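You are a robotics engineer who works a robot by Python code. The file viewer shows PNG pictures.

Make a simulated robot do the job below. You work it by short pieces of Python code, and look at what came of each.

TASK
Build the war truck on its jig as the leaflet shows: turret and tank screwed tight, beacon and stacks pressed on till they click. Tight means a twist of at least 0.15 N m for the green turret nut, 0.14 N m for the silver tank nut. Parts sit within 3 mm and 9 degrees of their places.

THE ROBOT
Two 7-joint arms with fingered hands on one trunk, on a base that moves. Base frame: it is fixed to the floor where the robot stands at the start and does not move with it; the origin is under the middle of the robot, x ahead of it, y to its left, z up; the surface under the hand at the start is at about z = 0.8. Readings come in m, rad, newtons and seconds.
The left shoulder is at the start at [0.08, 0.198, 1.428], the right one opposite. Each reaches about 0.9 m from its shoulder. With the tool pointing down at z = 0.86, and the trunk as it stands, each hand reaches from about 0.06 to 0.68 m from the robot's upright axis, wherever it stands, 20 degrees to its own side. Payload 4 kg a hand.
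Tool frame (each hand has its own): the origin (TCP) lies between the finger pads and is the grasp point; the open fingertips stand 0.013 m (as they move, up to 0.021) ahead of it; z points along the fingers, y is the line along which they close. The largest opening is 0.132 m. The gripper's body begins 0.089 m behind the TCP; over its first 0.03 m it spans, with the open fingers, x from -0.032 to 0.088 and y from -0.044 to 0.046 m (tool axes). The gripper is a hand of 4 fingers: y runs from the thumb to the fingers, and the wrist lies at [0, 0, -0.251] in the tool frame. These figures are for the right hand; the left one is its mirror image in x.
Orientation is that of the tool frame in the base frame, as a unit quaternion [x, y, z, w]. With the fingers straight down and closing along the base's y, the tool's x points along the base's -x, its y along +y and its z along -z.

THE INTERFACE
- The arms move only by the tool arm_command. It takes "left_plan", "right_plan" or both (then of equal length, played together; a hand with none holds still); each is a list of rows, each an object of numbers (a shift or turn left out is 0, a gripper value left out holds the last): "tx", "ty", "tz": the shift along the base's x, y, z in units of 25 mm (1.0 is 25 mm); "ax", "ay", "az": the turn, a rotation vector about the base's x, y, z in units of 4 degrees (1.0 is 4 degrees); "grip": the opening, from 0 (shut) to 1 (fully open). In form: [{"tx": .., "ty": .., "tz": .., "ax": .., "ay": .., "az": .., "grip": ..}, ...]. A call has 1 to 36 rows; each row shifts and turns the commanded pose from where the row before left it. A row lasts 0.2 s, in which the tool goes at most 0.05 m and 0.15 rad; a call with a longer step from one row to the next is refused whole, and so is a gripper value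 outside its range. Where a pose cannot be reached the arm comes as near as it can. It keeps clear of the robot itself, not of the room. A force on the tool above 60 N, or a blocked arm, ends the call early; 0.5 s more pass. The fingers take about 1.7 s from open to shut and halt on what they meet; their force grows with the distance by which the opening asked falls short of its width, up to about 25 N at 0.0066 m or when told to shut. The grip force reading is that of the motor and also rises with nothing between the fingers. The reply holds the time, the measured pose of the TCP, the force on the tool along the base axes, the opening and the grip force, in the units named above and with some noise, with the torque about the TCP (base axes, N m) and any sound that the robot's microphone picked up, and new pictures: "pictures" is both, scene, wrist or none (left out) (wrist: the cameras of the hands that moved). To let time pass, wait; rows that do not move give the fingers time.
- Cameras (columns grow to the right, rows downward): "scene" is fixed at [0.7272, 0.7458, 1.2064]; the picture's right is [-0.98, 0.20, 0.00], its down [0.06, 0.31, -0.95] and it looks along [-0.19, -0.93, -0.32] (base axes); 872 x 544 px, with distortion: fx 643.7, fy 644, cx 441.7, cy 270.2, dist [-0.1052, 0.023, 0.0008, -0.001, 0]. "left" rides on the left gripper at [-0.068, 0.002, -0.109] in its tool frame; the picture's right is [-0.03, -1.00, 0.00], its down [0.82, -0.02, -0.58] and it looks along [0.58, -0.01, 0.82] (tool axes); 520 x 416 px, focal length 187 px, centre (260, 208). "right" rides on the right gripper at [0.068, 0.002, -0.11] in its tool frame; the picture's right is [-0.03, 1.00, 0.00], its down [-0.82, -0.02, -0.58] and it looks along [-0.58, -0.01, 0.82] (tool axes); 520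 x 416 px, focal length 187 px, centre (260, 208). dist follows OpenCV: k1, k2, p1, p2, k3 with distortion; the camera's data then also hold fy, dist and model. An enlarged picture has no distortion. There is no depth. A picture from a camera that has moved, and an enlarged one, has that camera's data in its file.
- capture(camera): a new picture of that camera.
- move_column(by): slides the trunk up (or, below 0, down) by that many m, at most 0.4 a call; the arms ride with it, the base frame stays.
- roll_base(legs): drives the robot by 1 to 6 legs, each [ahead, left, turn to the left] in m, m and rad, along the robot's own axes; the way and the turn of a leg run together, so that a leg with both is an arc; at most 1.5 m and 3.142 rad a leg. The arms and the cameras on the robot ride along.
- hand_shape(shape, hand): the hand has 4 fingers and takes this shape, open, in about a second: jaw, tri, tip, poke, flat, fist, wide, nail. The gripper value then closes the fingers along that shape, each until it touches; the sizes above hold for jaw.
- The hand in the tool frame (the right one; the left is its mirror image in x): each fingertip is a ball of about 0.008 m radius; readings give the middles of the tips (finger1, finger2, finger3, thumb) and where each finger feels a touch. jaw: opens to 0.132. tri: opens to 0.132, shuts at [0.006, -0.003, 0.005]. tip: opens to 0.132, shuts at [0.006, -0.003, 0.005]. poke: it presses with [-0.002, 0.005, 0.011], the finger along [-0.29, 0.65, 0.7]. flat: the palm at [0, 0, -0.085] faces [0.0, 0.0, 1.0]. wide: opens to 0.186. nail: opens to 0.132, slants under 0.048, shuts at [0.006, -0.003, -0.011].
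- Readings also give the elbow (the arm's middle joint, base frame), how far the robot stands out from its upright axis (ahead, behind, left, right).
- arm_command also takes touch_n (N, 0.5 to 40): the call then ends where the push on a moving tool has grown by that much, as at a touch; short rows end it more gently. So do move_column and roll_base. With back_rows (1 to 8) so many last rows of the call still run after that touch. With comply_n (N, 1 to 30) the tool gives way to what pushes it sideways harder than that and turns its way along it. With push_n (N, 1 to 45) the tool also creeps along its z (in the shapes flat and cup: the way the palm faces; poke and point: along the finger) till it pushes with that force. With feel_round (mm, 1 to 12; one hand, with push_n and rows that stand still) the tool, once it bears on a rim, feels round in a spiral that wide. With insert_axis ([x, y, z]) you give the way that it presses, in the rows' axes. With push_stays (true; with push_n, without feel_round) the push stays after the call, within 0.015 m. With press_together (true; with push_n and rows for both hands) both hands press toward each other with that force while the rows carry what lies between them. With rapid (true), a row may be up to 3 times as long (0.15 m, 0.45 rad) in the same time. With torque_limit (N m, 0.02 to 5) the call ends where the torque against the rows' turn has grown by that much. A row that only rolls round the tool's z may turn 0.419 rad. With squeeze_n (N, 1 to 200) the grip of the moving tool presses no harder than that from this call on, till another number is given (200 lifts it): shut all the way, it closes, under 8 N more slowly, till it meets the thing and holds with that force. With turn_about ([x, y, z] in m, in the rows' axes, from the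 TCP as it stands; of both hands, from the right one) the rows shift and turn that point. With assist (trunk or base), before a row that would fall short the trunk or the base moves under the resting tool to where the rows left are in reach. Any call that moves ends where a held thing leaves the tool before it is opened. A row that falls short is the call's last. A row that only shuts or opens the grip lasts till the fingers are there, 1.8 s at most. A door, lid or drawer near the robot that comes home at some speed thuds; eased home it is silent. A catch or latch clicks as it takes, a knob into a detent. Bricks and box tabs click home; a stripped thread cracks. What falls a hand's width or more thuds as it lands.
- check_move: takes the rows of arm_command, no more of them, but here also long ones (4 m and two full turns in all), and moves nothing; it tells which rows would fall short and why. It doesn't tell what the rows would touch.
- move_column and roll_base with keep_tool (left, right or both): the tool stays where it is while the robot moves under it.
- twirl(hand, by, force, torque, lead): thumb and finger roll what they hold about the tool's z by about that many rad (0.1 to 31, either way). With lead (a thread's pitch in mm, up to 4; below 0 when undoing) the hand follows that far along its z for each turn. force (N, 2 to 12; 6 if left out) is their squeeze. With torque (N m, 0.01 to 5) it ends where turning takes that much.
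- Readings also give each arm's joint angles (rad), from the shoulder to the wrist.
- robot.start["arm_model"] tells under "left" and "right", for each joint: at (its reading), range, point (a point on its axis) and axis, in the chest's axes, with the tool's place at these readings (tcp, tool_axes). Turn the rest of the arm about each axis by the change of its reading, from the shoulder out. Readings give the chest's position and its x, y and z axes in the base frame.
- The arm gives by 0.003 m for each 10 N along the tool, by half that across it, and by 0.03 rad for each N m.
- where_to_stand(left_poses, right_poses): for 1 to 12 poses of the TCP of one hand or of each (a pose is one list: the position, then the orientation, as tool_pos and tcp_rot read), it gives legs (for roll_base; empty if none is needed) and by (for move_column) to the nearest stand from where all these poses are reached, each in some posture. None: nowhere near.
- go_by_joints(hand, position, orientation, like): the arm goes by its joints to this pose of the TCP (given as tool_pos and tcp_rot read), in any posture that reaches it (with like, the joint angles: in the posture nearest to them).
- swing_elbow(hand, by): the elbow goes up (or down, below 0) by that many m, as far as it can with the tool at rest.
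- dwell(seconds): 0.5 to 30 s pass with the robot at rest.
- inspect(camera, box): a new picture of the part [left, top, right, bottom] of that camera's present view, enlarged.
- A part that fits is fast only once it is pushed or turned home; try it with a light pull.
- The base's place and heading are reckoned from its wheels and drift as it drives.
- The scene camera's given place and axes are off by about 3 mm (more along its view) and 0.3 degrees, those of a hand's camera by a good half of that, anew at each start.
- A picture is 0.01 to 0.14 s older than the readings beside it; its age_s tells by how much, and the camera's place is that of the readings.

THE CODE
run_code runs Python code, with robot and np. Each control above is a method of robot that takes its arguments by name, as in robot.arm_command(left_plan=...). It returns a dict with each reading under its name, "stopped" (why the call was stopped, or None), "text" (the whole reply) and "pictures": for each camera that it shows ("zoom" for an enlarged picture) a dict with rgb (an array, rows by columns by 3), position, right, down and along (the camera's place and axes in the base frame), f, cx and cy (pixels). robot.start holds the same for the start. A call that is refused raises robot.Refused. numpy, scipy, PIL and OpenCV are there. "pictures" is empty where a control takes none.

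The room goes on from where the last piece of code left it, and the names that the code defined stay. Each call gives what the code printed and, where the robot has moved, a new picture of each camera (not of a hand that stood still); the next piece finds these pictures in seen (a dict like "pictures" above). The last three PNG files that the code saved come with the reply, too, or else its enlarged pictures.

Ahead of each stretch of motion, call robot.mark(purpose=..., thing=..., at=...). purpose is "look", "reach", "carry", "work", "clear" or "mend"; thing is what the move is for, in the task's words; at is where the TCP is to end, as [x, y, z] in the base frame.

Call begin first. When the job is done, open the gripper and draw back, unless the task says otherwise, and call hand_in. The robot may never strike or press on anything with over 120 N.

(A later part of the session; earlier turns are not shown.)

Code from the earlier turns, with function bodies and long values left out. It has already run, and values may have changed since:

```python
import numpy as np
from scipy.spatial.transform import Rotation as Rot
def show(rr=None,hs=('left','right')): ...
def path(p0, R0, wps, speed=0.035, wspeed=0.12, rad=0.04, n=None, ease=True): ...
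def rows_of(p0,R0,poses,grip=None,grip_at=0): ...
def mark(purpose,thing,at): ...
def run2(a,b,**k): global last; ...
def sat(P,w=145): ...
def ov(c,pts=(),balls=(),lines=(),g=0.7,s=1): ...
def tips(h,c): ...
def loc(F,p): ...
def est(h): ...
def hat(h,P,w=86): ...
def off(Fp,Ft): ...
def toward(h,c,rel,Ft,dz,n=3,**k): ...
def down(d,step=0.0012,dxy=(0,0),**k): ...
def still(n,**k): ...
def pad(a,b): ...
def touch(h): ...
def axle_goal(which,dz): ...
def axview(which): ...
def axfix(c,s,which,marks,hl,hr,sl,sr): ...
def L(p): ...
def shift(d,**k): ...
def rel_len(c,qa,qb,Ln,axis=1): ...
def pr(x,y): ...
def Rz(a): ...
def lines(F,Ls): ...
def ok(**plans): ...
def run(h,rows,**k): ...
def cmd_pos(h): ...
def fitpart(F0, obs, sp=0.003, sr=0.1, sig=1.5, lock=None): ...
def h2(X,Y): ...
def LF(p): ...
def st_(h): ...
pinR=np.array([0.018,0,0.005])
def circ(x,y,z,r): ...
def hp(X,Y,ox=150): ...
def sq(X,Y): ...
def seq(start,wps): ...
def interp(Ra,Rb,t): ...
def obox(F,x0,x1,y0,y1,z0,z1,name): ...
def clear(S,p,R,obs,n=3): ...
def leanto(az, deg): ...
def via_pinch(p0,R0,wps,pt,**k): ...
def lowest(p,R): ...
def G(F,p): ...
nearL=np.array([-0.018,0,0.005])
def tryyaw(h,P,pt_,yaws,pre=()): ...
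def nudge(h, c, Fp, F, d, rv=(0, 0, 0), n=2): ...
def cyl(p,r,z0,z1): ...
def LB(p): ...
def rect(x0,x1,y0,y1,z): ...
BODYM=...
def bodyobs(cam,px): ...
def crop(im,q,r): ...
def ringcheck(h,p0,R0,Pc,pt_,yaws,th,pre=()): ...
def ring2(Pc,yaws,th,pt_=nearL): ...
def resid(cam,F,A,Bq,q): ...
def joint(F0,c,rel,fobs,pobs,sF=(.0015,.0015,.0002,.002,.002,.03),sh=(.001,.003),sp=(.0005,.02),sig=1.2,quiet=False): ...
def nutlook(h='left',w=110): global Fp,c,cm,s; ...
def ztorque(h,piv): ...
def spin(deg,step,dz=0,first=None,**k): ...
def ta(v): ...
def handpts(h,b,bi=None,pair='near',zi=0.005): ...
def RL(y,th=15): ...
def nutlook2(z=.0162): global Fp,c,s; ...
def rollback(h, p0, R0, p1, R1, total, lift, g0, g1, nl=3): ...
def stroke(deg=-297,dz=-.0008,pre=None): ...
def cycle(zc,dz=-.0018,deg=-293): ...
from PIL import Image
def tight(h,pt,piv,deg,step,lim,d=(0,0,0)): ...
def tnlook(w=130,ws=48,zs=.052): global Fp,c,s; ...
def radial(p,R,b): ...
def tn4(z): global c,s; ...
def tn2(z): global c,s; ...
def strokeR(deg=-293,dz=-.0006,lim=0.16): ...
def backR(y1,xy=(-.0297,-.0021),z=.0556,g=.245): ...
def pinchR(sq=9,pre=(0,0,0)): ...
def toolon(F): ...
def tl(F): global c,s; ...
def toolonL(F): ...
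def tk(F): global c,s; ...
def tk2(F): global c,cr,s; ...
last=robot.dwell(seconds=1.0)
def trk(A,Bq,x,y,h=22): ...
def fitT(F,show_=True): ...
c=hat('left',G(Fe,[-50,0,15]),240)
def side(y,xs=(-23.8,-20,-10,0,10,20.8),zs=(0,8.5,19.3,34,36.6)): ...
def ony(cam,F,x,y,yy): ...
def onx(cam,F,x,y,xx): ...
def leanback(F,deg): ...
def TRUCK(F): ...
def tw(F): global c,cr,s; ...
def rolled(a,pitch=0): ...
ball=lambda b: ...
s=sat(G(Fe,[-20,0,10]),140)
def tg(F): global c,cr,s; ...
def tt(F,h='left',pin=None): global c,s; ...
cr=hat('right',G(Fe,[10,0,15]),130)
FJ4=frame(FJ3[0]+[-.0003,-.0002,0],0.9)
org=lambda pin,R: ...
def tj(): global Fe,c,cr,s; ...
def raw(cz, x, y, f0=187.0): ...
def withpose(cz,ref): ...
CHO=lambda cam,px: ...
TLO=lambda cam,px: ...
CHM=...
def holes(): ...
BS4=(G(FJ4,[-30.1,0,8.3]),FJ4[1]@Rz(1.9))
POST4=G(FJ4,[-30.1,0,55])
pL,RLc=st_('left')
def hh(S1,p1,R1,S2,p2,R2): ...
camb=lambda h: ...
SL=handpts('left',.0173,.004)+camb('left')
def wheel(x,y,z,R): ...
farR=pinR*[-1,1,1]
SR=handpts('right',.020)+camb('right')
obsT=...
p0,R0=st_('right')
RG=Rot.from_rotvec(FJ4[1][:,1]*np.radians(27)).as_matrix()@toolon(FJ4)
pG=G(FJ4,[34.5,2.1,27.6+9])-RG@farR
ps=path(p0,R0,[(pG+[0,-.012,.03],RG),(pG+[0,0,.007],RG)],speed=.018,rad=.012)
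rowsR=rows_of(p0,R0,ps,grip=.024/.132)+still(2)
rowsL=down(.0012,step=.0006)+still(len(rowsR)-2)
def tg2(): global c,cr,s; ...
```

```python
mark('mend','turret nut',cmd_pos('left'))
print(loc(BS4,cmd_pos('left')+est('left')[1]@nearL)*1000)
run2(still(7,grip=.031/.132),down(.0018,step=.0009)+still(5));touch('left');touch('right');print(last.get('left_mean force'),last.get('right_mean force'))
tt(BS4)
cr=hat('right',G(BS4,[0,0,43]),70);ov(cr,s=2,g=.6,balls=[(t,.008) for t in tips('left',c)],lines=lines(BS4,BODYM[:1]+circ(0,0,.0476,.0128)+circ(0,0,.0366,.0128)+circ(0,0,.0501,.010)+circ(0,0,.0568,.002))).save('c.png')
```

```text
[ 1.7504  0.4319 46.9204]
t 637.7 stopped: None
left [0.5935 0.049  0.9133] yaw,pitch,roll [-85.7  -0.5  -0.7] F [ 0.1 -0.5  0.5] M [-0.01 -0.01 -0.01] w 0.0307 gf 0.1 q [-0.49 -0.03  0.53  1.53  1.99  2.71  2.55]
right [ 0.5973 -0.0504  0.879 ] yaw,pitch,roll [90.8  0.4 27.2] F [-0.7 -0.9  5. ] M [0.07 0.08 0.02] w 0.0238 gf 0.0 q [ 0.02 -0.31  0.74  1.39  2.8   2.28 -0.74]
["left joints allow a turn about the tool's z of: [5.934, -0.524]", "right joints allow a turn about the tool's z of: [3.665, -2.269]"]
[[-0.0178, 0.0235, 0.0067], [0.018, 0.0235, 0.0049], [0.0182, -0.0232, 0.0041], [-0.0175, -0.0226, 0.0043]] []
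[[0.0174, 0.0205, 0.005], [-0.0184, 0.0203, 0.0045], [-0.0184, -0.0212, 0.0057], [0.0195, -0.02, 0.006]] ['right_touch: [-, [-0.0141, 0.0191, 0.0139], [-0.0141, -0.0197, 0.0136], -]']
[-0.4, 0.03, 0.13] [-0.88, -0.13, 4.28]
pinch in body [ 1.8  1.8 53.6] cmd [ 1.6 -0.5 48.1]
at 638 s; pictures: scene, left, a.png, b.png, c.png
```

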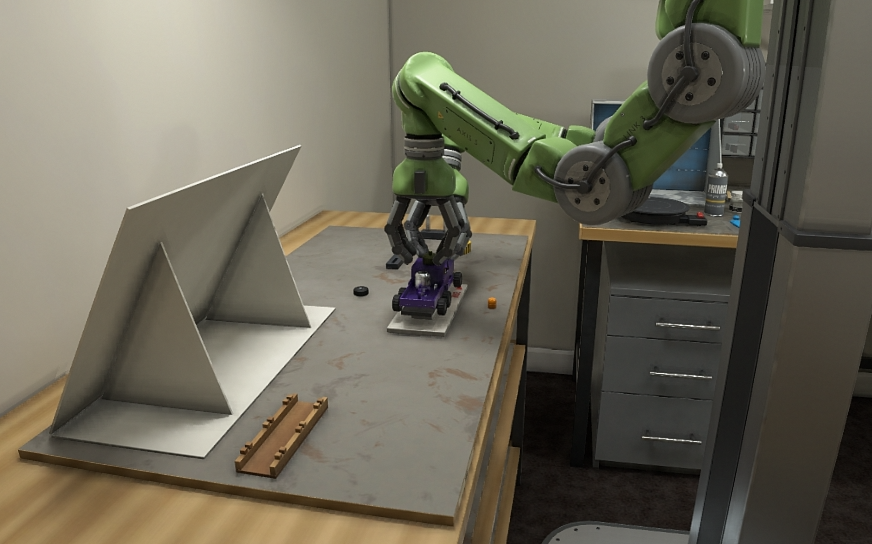

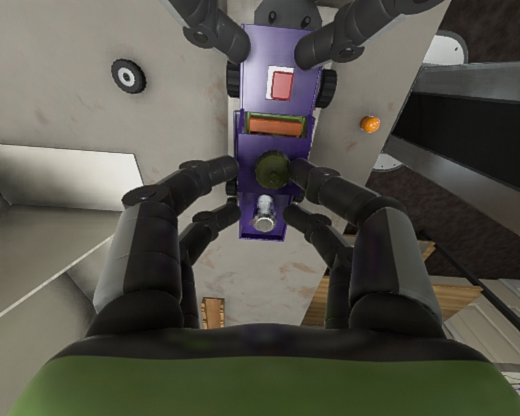

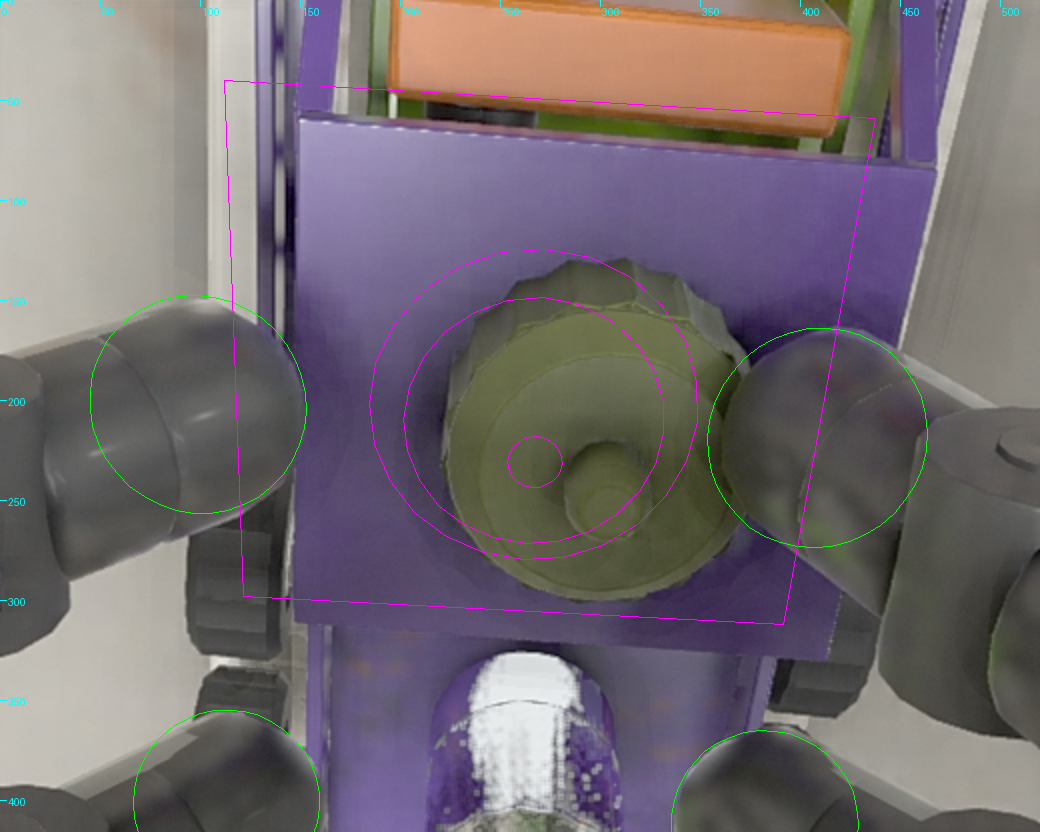

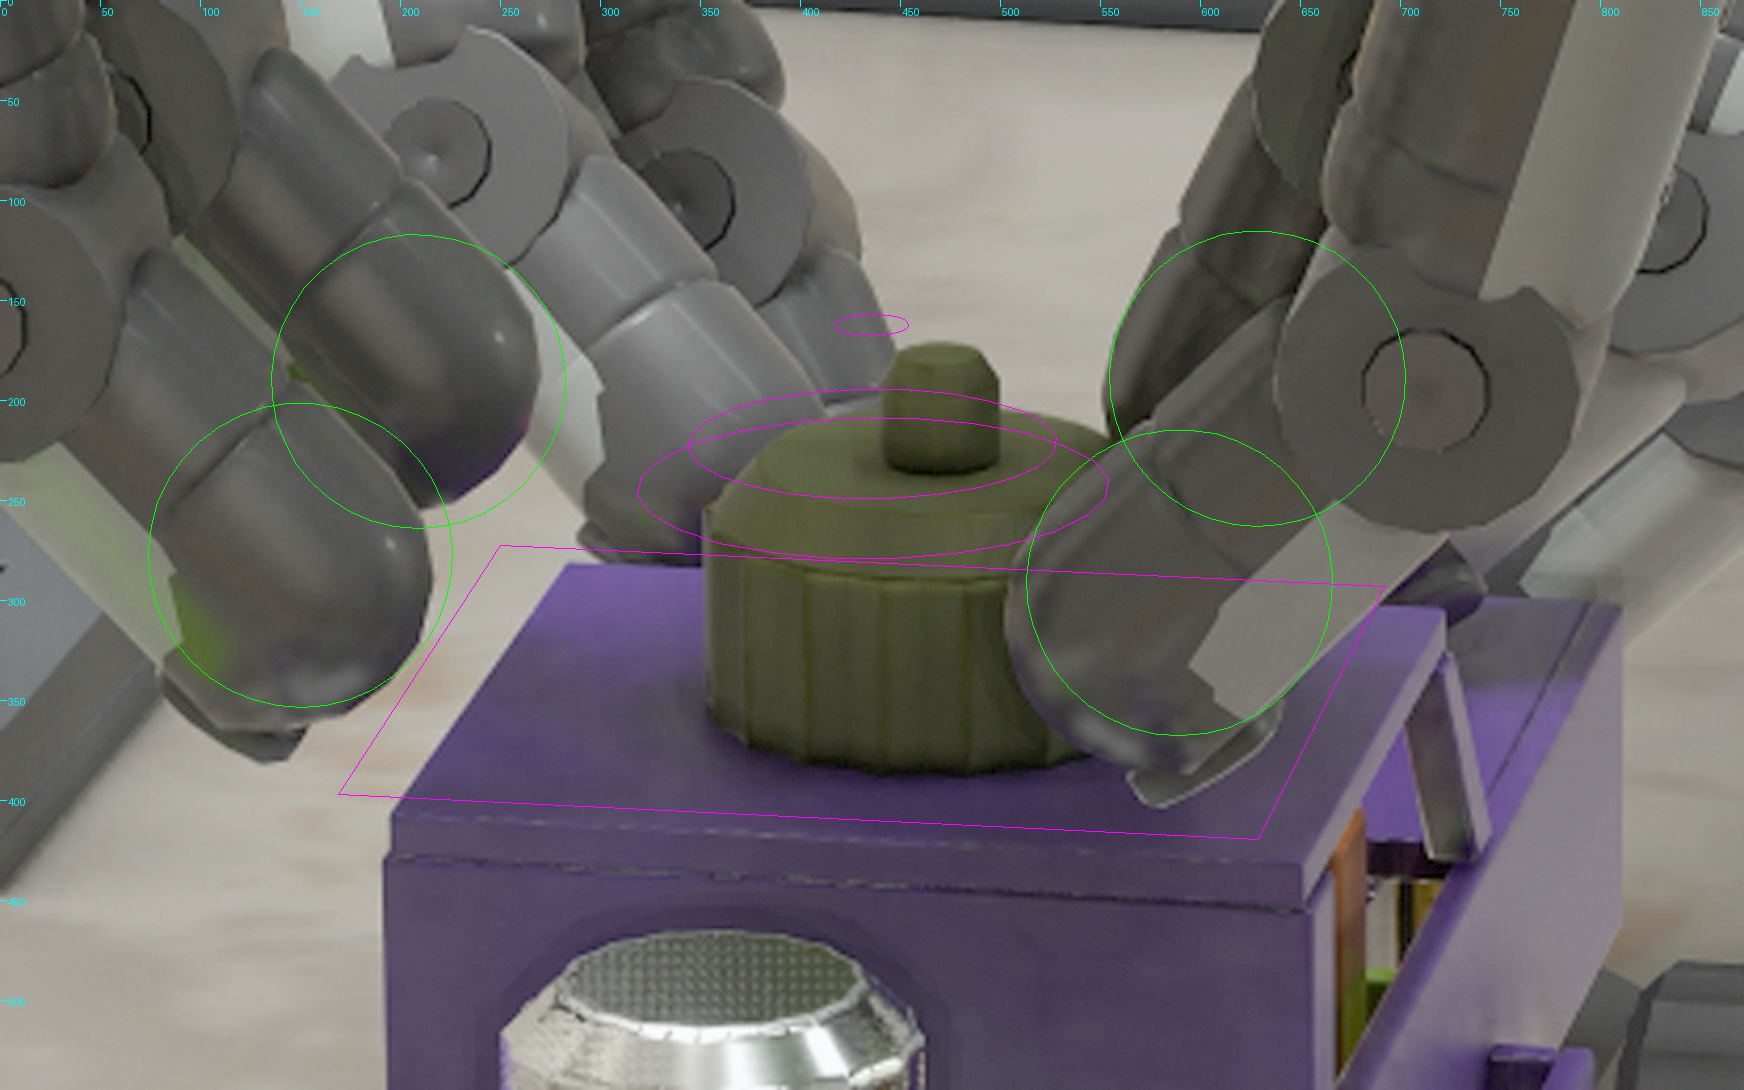

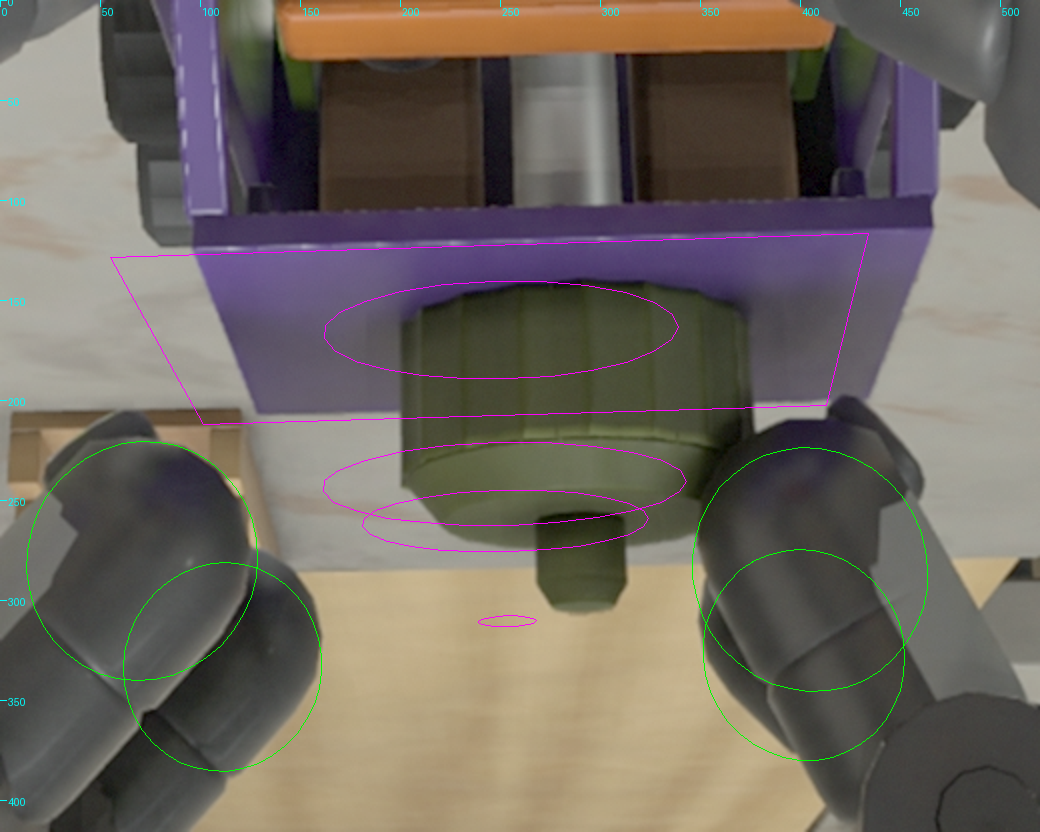

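```python
print(last['text'])
print(robot.check_move(left_plan=[dict(tx=0.0)])['text'])
tg2()
cj=hat('right',G(FJ4,[30,0,0]),220);sj=sat(G(FJ4,[-50,0,0]),130)
ov(cj,s=2,g=.6,lines=lines(FJ4,CHM)).save('c.png');ov(sj,s=2,g=.6,lines=lines(FJ4,CHM)+lines(BS4,BODYM[:2])).save('b.png')
```

```text
time: 637.7
left_tool_pos: [0.5663, -0.1843, 0.9133]
left_tcp_rot: [0.811, 0.585, -0.003, 0.007]
left_wrist_force: [-0.1, -0.5, 0.5]
left_mean force: [-0.4, 0.03, 0.13]
left_moment: [-0.01, -0.01, -0.01]
left_gripper_width: 0.0307
left_grip_force: 0.1
left_shape: tip
left_fingertips: [[-0.0178, 0.0235, 0.0067], [0.018, 0.0235, 0.0049], [0.0182, -0.0232, 0.0041], [-0.0175, -0.0226, 0.0043]]
left_joint angles: [-0.49, -0.033, 0.531, 1.534, 1.991, 2.709, 2.548]
left_elbow: [0.3818, 0.046, 1.0615]
right_tool_pos: [0.5314, -0.2774, 0.879]
right_tcp_rot: [-0.545, 0.805, 0.132, 0.195]
right_wrist_force: [-1.0, -0.6, 5.0]
right_mean force: [-0.88, -0.13, 4.28]
right_moment: [0.1, 0.05, 0.02]
right_gripper_width: 0.0238
right_grip_force: 0.0
right_shape: jaw
right_fingertips: [[0.0174, 0.0205, 0.005], [-0.0184, 0.0203, 0.0045], [-0.0184, -0.0212, 0.0057], [0.0195, -0.02, 0.006]]
right_touch: [-, [-0.0141, 0.0191, 0.0139], [-0.0141, -0.0197, 0.0136], -]
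right_joint angles: [0.023, -0.314, 0.745, 1.393, 2.801, 2.281, -0.744]
right_elbow: [0.2099, -0.2623, 1.062]
left joints allow a turn about the tool's z of: [5.934, -0.524]
right joints allow a turn about the tool's z of: [3.665, -2.269]
trunk travel left (down, up): [-0.769, 0.071]
robot x, y, heading: [0.1644, -0.024, -0.395]
stands out: [0.497, 0.275, 0.289, 0.275]
chest position: [0.1647, -0.028, 1.3592]
chest axes: [[0.924, -0.3824, -0.0012], [0.3824, 0.924, 0.0005], [0.0009, -0.0009, 1.0]]
every row is in reach
left fingertips at the last pose, as now bent (base frame): [[0.582, -0.208, 0.901], [0.593, -0.174, 0.902], [0.549, -0.159, 0.902], [0.538, -0.193, 0.903]]
far pair in FJ4 [34.7  2.6 36.8] pinch [-28.4   1.8  61.9]
at 638 s; pictures: scene, a.png, c.png, b.png
```

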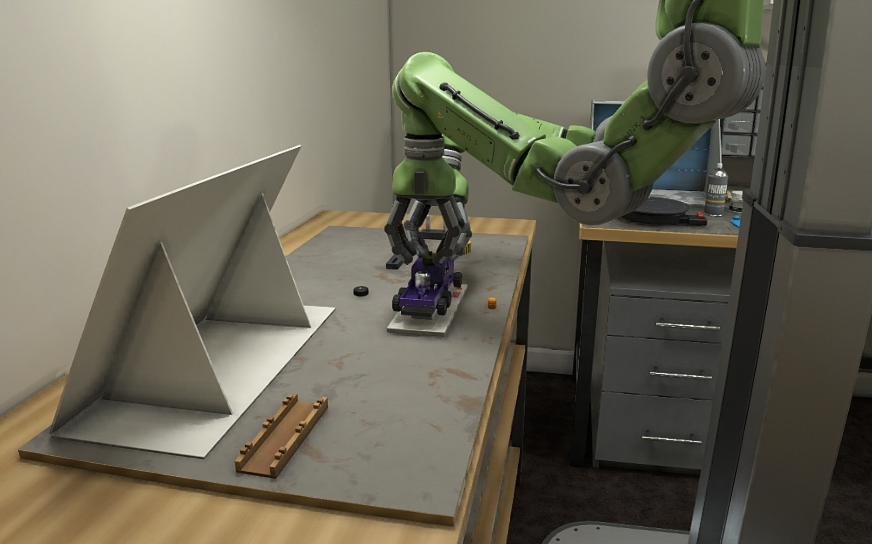

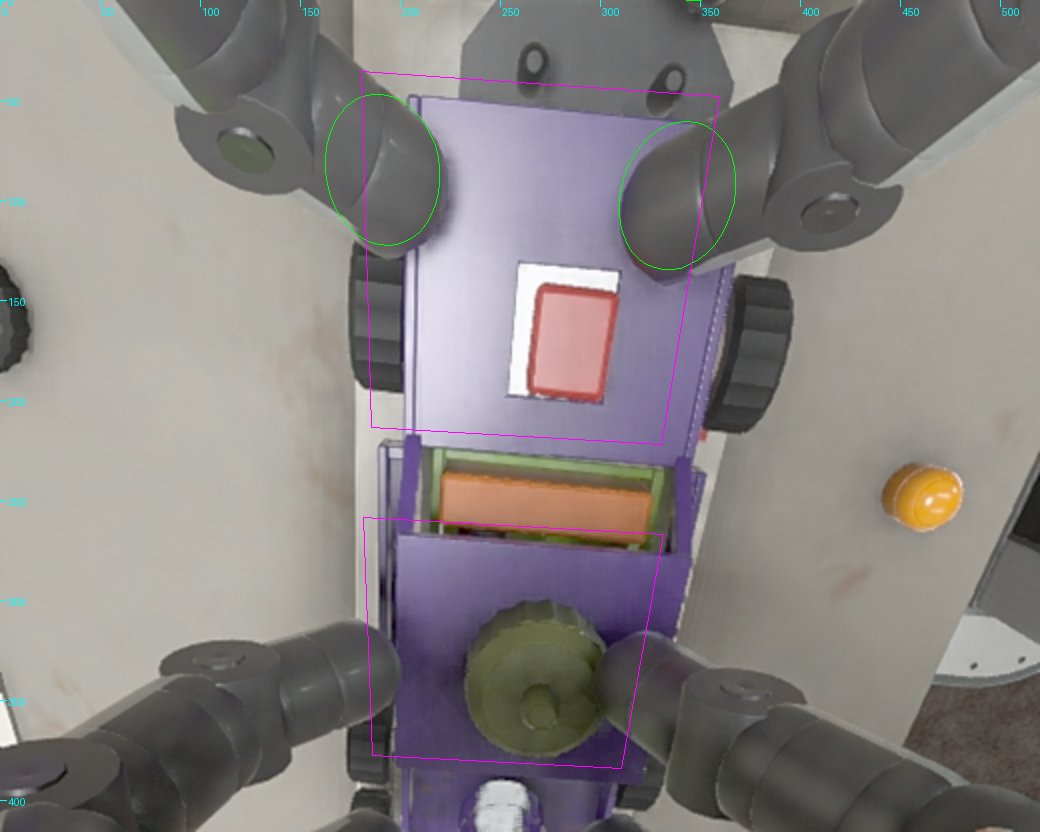

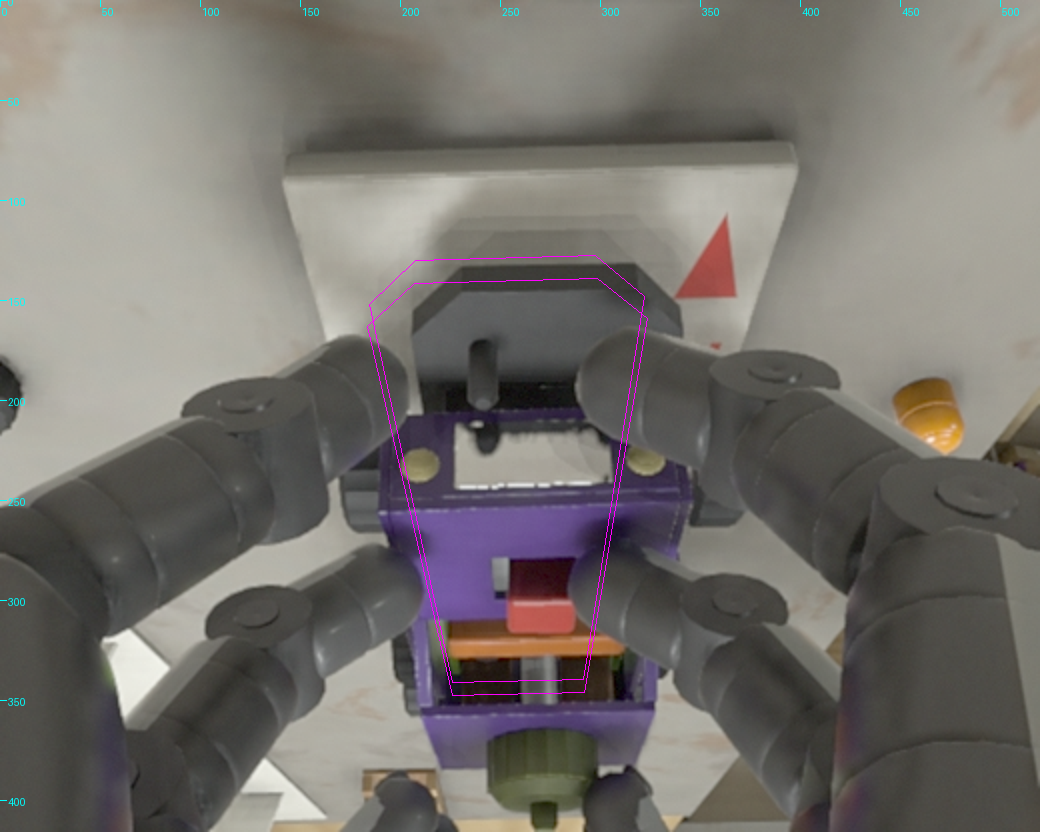

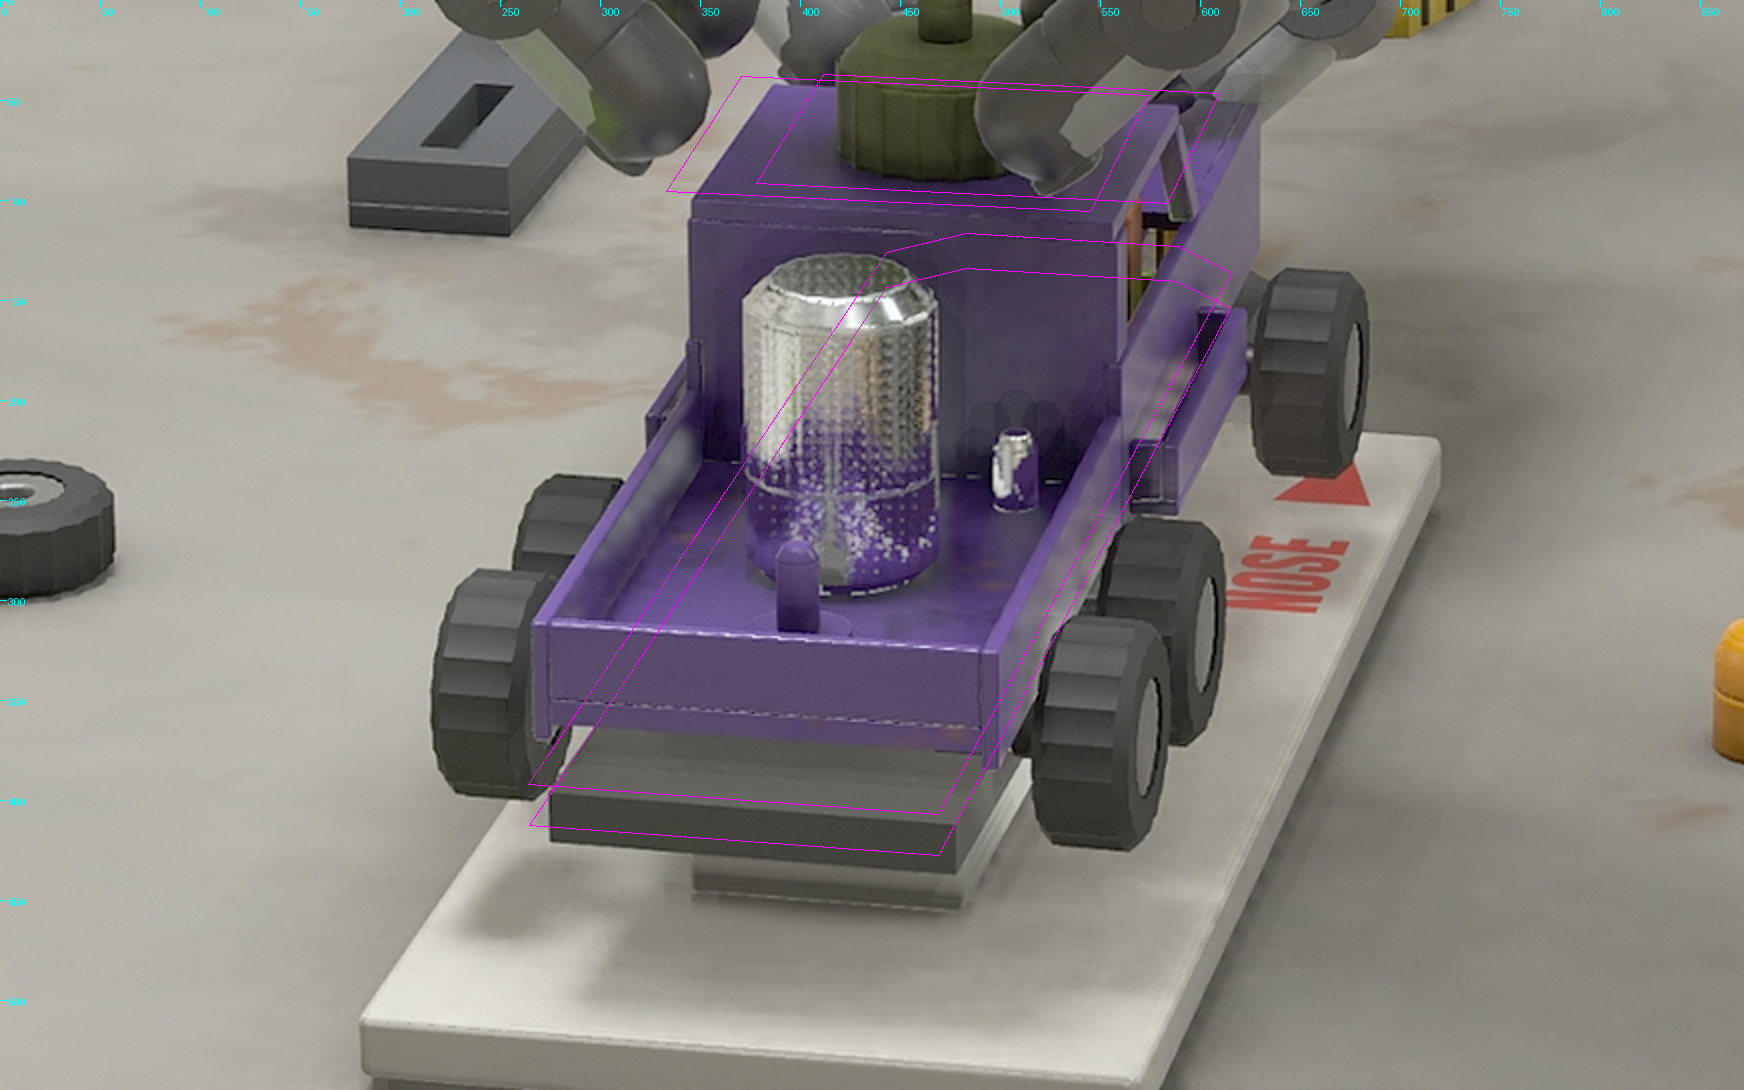

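```python
BO=lambda cam,L:[(cam,k,None,q) for k,q in L]
print([np.array(b)*1000 for b in BODYM[:2]])
Fb1=fitpart(BS4,BO(c,[((76.6,25.5,19.3),(204,48)),((20.8,24.9,36.6),(199,266)),((20.8,-24.9,36.6),(346,277)),((-23.8,24.9,36.6),(197.5,383)),((-23.8,-24.9,36.6),(321,390)),((0,0,56.8),(270,357))]),sp=[.01,.01,.0007],sr=[.003,.003,.05]);off(Fb1,BS4)
Fc1=fitpart(FJ4,CHO(cj,[(242,200),None,(231,145),(320,144),(230,133),(319,132),(207,167),(341,164)])+BO(cj,[((-9.3-.8,25.6,44.9),(212,357)),((-9.3+.8,-24.2,44.9),(327,354))])+TLO(sj,[(275,395),(478,412),(275,420),(478,437)]),sp=[.01,.01,.0007],sr=[.003,.003,.05]);off(Fc1,FJ4)
off((G(Fc1,[-30.1,0,8.3]),Fc1[1]@Rz(1.9)),BS4)
print('pinch in body by left cam',loc(Fb1,c['tp']+c['tR']@nearL)*1000, 'far R',loc(Fc1,cj['tp']+cj['tR']@farR)*1000)
ov(c,s=2,g=.6,lines=lines(Fb1,BODYM[:2])).save('a.png')
```

```text
[array([[-23.8, -24.9,  36.6],
       [ 20.8, -24.9,  36.6],
       [ 20.8,  24.9,  36.6],
       [-23.8,  24.9,  36.6],
       [-23.8, -24.9,  36.6]]), array([[ 32. , -25.5,  19.3],
       [ 76.6, -25.5,  19.3],
       [ 76.6,  25.5,  19.3],
       [ 32. ,  25.5,  19.3],
       [ 32. , -25.5,  19.3]])]
fit res [-0.2 -0.2 -0.3  0.4  0.5  0.7  0.8 -0.1  0.4  1.2 -1.  -2.1]
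part vs place: mm [-2.58 -5.16 -0.1 ] deg [ 0.02 -0.01 -1.  ]
fit res [-0.5 -0.2 -0.5 -0.2  0.2 -0.4  0.6  0.5 -0.1  0.4 -1.6 -1.4  1.7 -0.2 -1.6  2.9  2.7  2.8 -1.1  3.1  0.6  2.8 -0.6 -1.6  0.8 -1.7]
part vs place: mm [-2.53 -5.51 -0.56] deg [ 0.01  0.09 -1.26]
part vs place: mm [-2.66 -4.77 -0.51] deg [ 0.02  0.09 -1.26]
pinch in body by left cam [ 4.27    7.05   53.7439] far R [36.9588  8.9325 37.3865]
at 638 s; pictures: a.png
```

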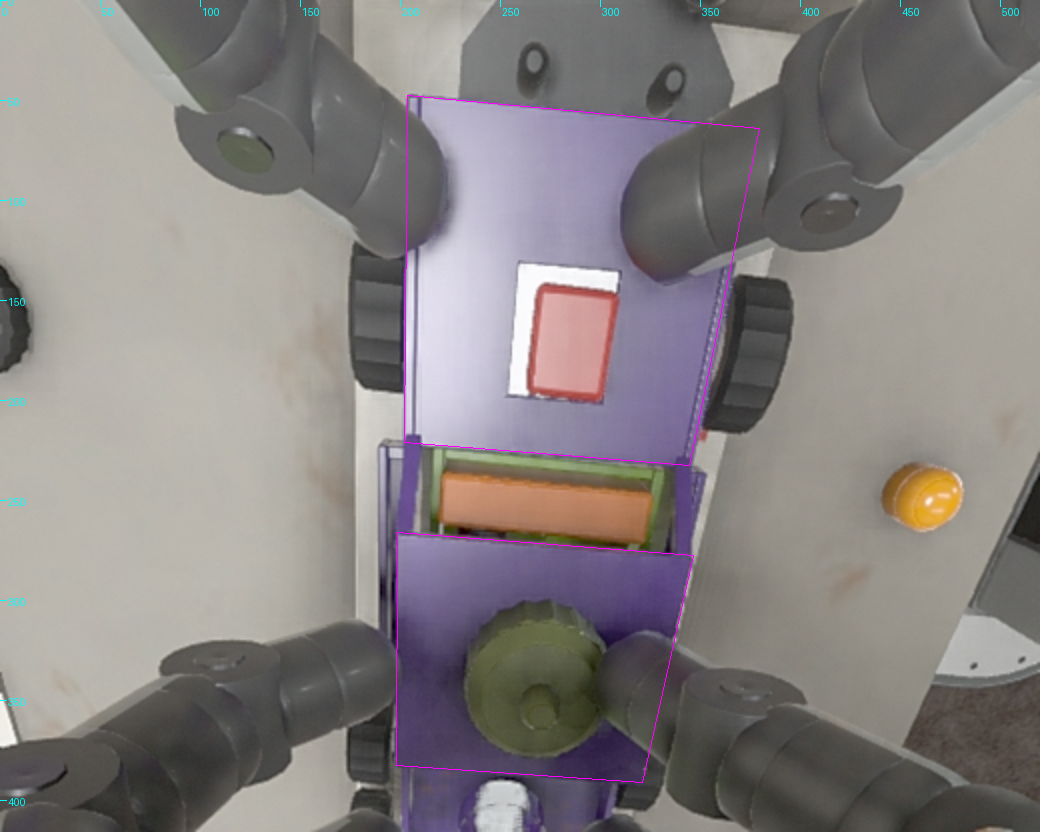

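```python
BS5=(G(BS4,[-2.6,-5.0,0]),BS4[1]@Rz(-1.1));FJ5=(G((BS5[0],BS5[1]@Rz(-1.9)),[30.1,0,-8.3]),BS5[1]@Rz(-1.9))
print(BS5[0],FJ5[0],np.degrees(np.arctan2(FJ5[1][0,0],-FJ5[1][1,0])))
pl0,Rl0=st_('left');Rl1=Rz(-22)@leanback(BS5,-2.5)
psl=via_pinch(pl0,Rl0,[(G(BS5,[1,1,56]),Rl0),(G(BS5,[0,0,54.5]),Rl1)],nearL,n=7,rad=.003)
pr0,Rr0=st_('right');fr=pr0+Rr0@farR;print(loc(FJ5,fr)*1000)
t1=G(FJ5,[34.5,2.2,0]);t1[2]=fr[2]
psr=via_pinch(pr0,Rr0,[(fr+[0,0,.005],Rr0),(t1+[0,0,.005],Rz(-1)@Rr0),(t1-[0,0,.0012],Rz(-1)@Rr0)],farR,n=7,rad=.002,ease=False)
for (p,R),(q,Q) in zip(psl,psr): print((loc(BS5,p+R@nearL)*1000).round(1),(loc(FJ5,q+Q@farR)*1000).round(1),clear(handpts('left',.0233),p,R,TRUCK(BS5),1)[0][:2],hh(handpts('left',.0233)+camb('left'),p,R,SR,q,Q)[0])
a=rows_of(pl0,Rl0,psl)+still(3);b=rows_of(pr0,Rr0,psr)+still(3)
assert ok(left_plan=a,right_plan=b)
mark('reach','turret nut',G(BS5,[0,0,46])-Rl1@nearL)
run2(a,b);touch('left');touch('right');print(last.get('left_mean force'),last.get('right_mean force'))
def t3(F):
    global cr
    tt(F);cr=hat('right',G(F,[0,0,43]),70);ov(cr,s=2,g=.6,balls=[(t,.008) for t in tips('left',c)],lines=lines(F,BODYM[:1]+circ(0,0,.0476,.0128)+circ(0,0,.0366,.0128)+circ(0,0,.0501,.010)+circ(0,0,.0568,.002))).save('c.png')
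t3(BS5)
```

```text
[0.5887 0.035  0.8541] [0.5886 0.0049 0.8458] -0.20000000000000034
[37.0043  8.0337 35.3641]
[ 1.4  1.5 55. ] [37.   8.  37.7] (np.float64(2.0), 'nut') 32.4
[ 1.1  1.2 55.5] [36.8  7.6 39.8] (np.float64(2.6), 'nut') 30.2
[ 0.8  0.8 55.5] [36.   5.6 40.4] (np.float64(2.8), 'nut') 26.7
[ 0.4  0.4 55.1] [35.1  3.5 40.3] (np.float64(2.6), 'nut') 24.0
[ 0.2  0.2 54.8] [34.5  2.2 38.7] (np.float64(2.3), 'nut') 22.8
[ 0.1  0.1 54.6] [34.5  2.2 36.5] (np.float64(1.9), 'nut') 21.4
[ 0.   0.  54.5] [34.5  2.2 34.2] (np.float64(1.7), 'nut') 20.6
t 639.8 stopped: None
left [0.5949 0.0515 0.9143] yaw,pitch,roll [-110.7   -0.     2.7] F [-0.6 -0.   0.5] M [0.   0.   0.01] w 0.0311 gf 0.1 q [-0.52 -0.09  0.7   1.38  1.97  2.67  2.15]
right [ 0.5903 -0.0475  0.8794] yaw,pitch,roll [90.  -0.1 27.3] F [ 0.  -0.5  6.8] M [0.12 0.01 0.03] w 0.024 gf 0.1 q [ 0.02 -0.32  0.69  1.46  2.81  2.27 -0.71]
["left joints allow a turn about the tool's z of: [5.585, -0.873]", "right joints allow a turn about the tool's z of: [3.665, -2.269]"]
[[-0.0178, 0.0235, 0.0067], [0.018, 0.0235, 0.0049], [0.0182, -0.0232, 0.0041], [-0.0175, -0.0226, 0.0043]] []
[[0.0174, 0.0205, 0.005], [-0.0184, 0.0203, 0.0045], [-0.0179, -0.0207, 0.0045], [0.0195, -0.02, 0.006]] ['right_touch: [-, [-0.0137, 0.019, 0.0136], [-0.0138, -0.018, 0.0136], -]']
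[-0.06, 0.18, -0.19] [0.01, 0.23, 6.42]
pinch in body [-0.3  0.2 54.6] cmd [-0.2 -0.1 54.5]
at 640 s; pictures: scene, right, left, a.png, b.png, c.png
```

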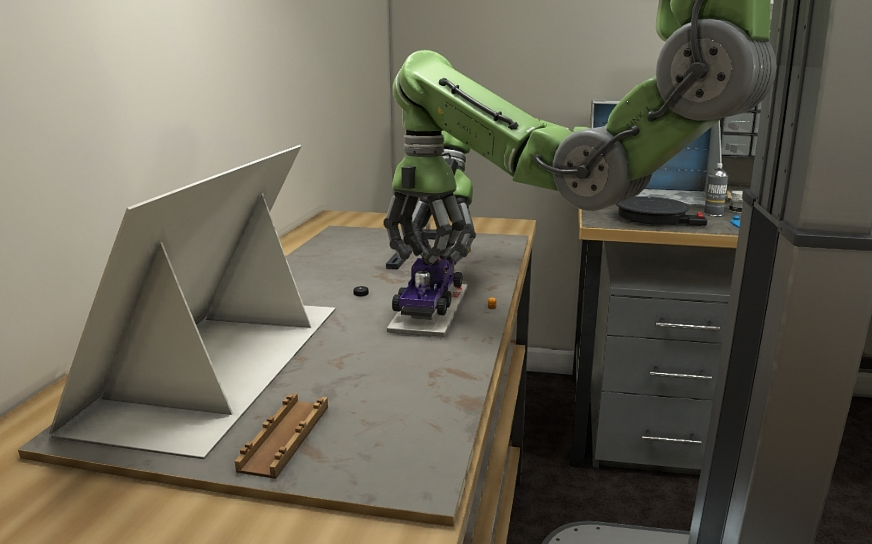

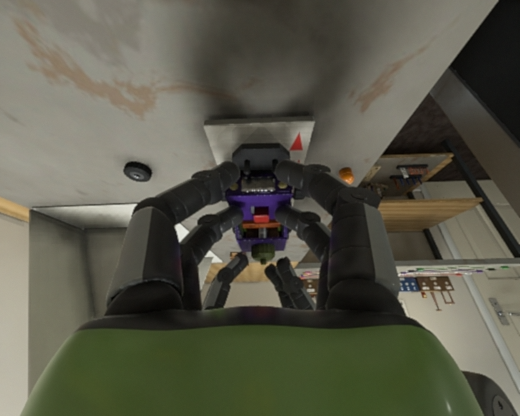

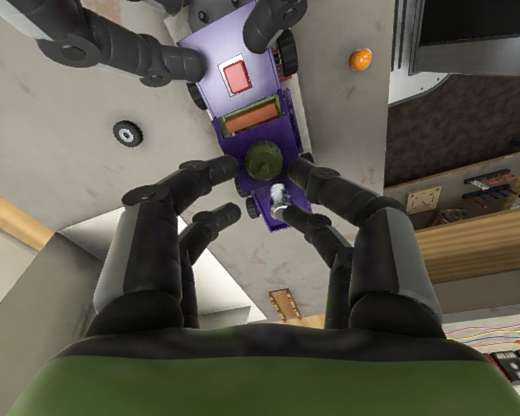

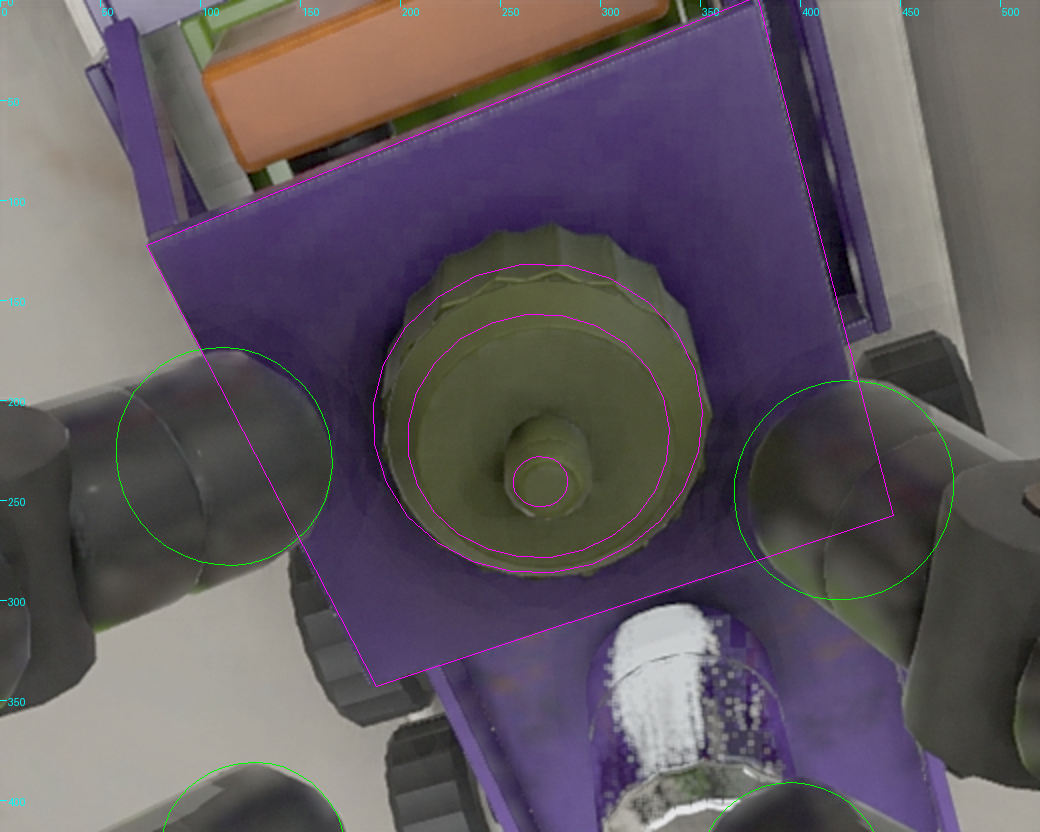

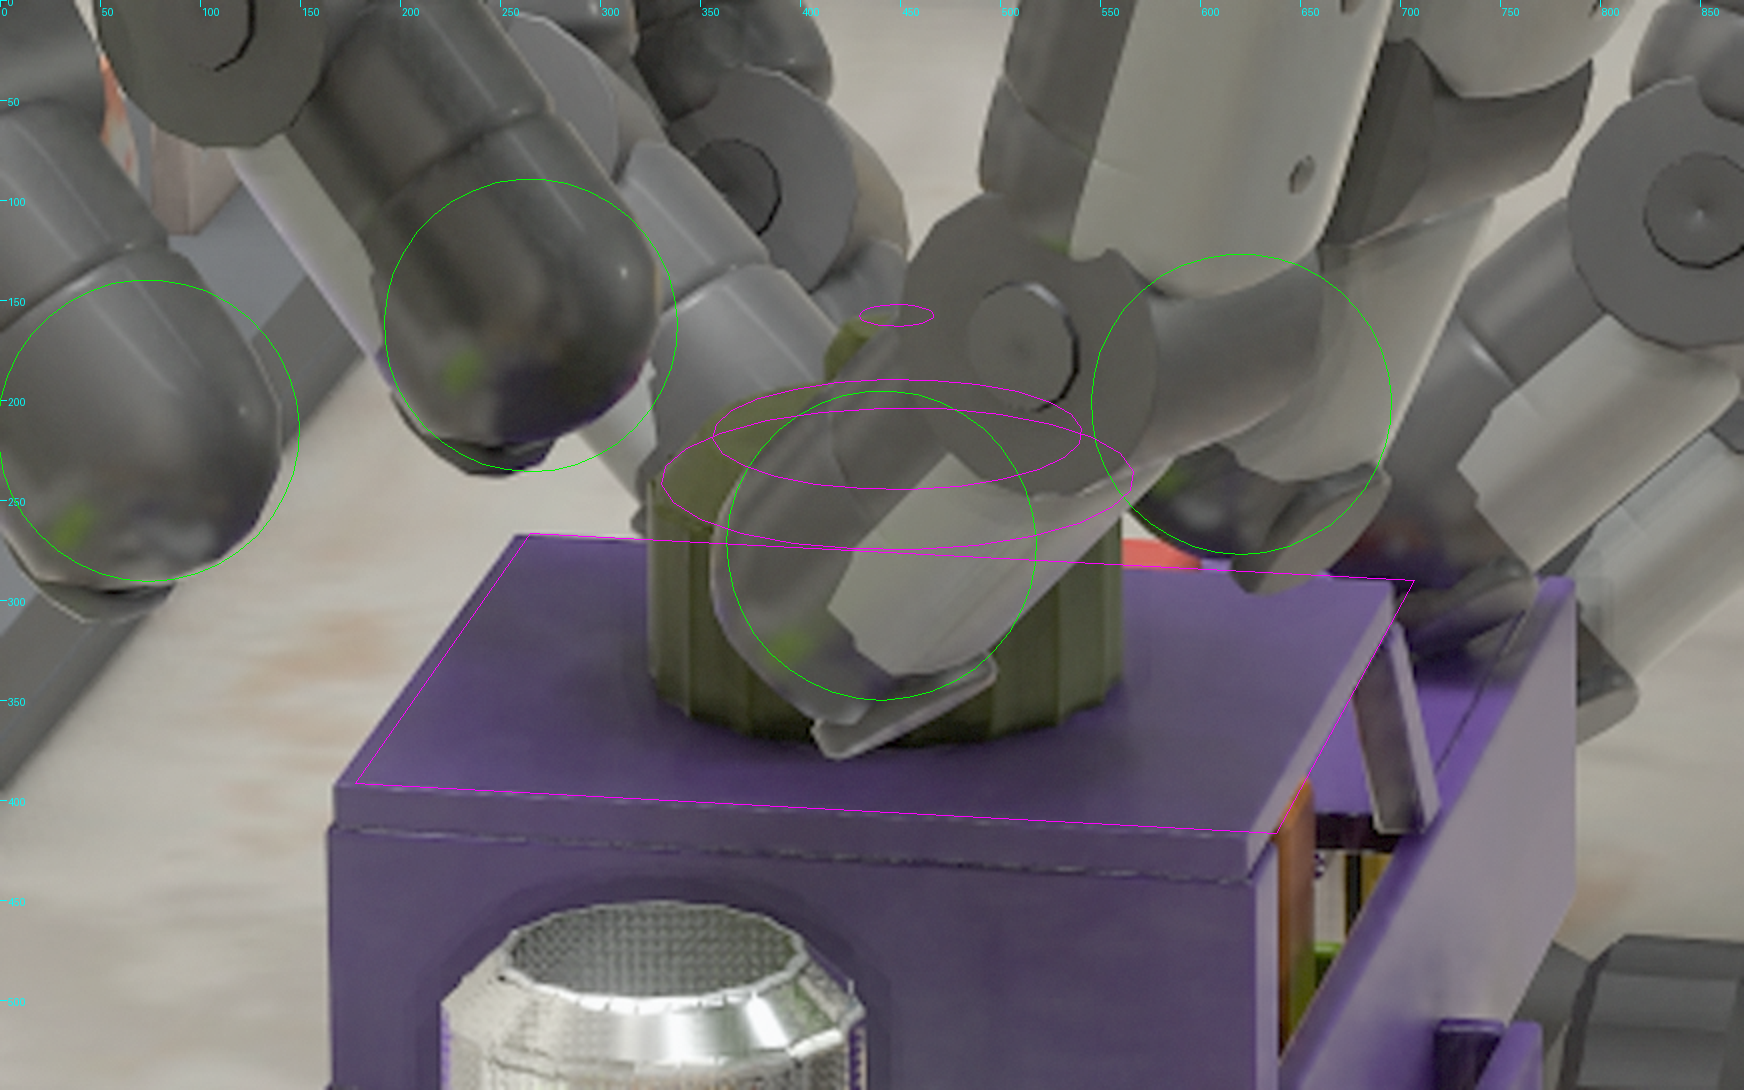

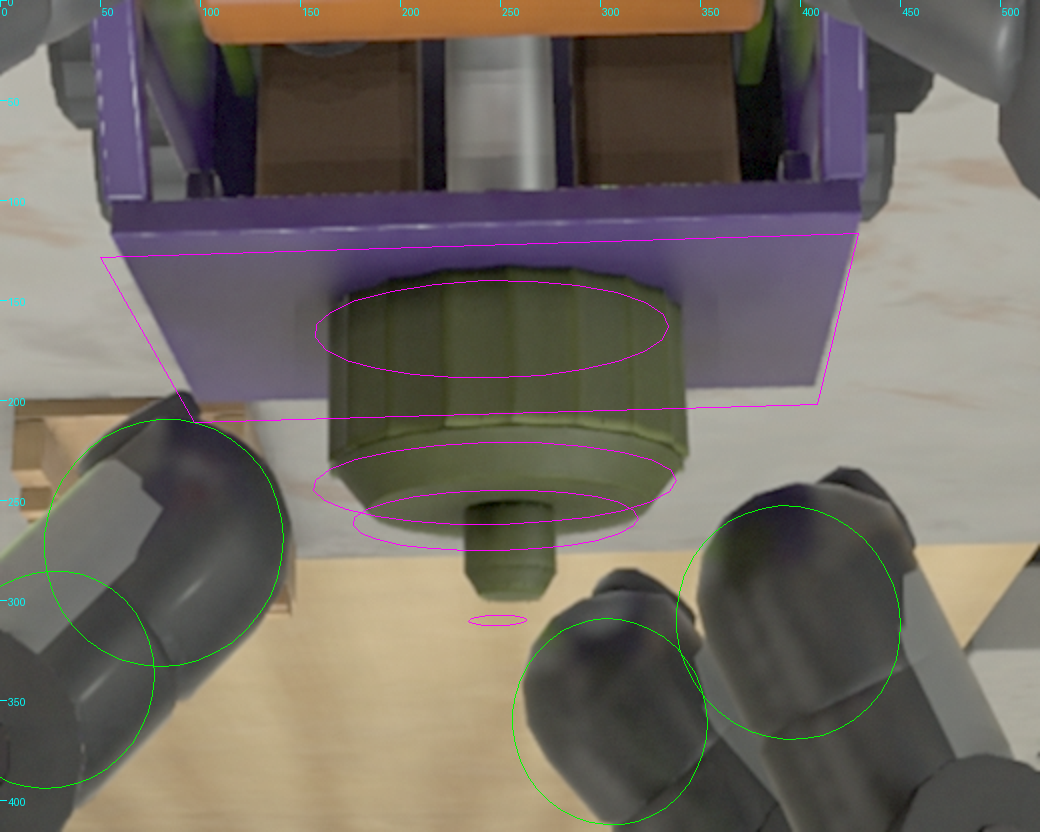

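```python
R=est('left')[1];d=R@np.array([.0002,-.0005,0])
run('left',down(.0066,step=.0033,dxy=d[:2])+down(.0036,step=.0009)+still(3));touch('left');print(last.get('left_mean force'),last.get('right_mean force'))
t3(BS5)
```

```text
t 641.9 stopped: None
left [0.5957 0.052  0.904 ] yaw,pitch,roll [-110.6   -0.2    2.5] F [-0.8 -0.8  4.1] M [-0.11 -0.04  0.02] w 0.0316 gf 0.0 q [-0.51 -0.08  0.64  1.4   2.02  2.62  2.19]
["left joints allow a turn about the tool's z of: [5.585, -1.047]"]
[[-0.0183, 0.0228, 0.0049], [0.018, 0.0235, 0.0049], [0.0182, -0.0232, 0.0041], [-0.0175, -0.0226, 0.0043]] ['left_touch: [[-0.0226, 0.0214, 0.0129], -, [0.0232, -0.0231, 0.0135], -]']
[-0.29, -0.46, 3.94] [-0.12, 0.24, 5.5]
pinch in body [-1.6  1.1 44.8] cmd [-0.7 -0.4 44.2]
at 642 s; pictures: scene, left, a.png, b.png, c.png
```

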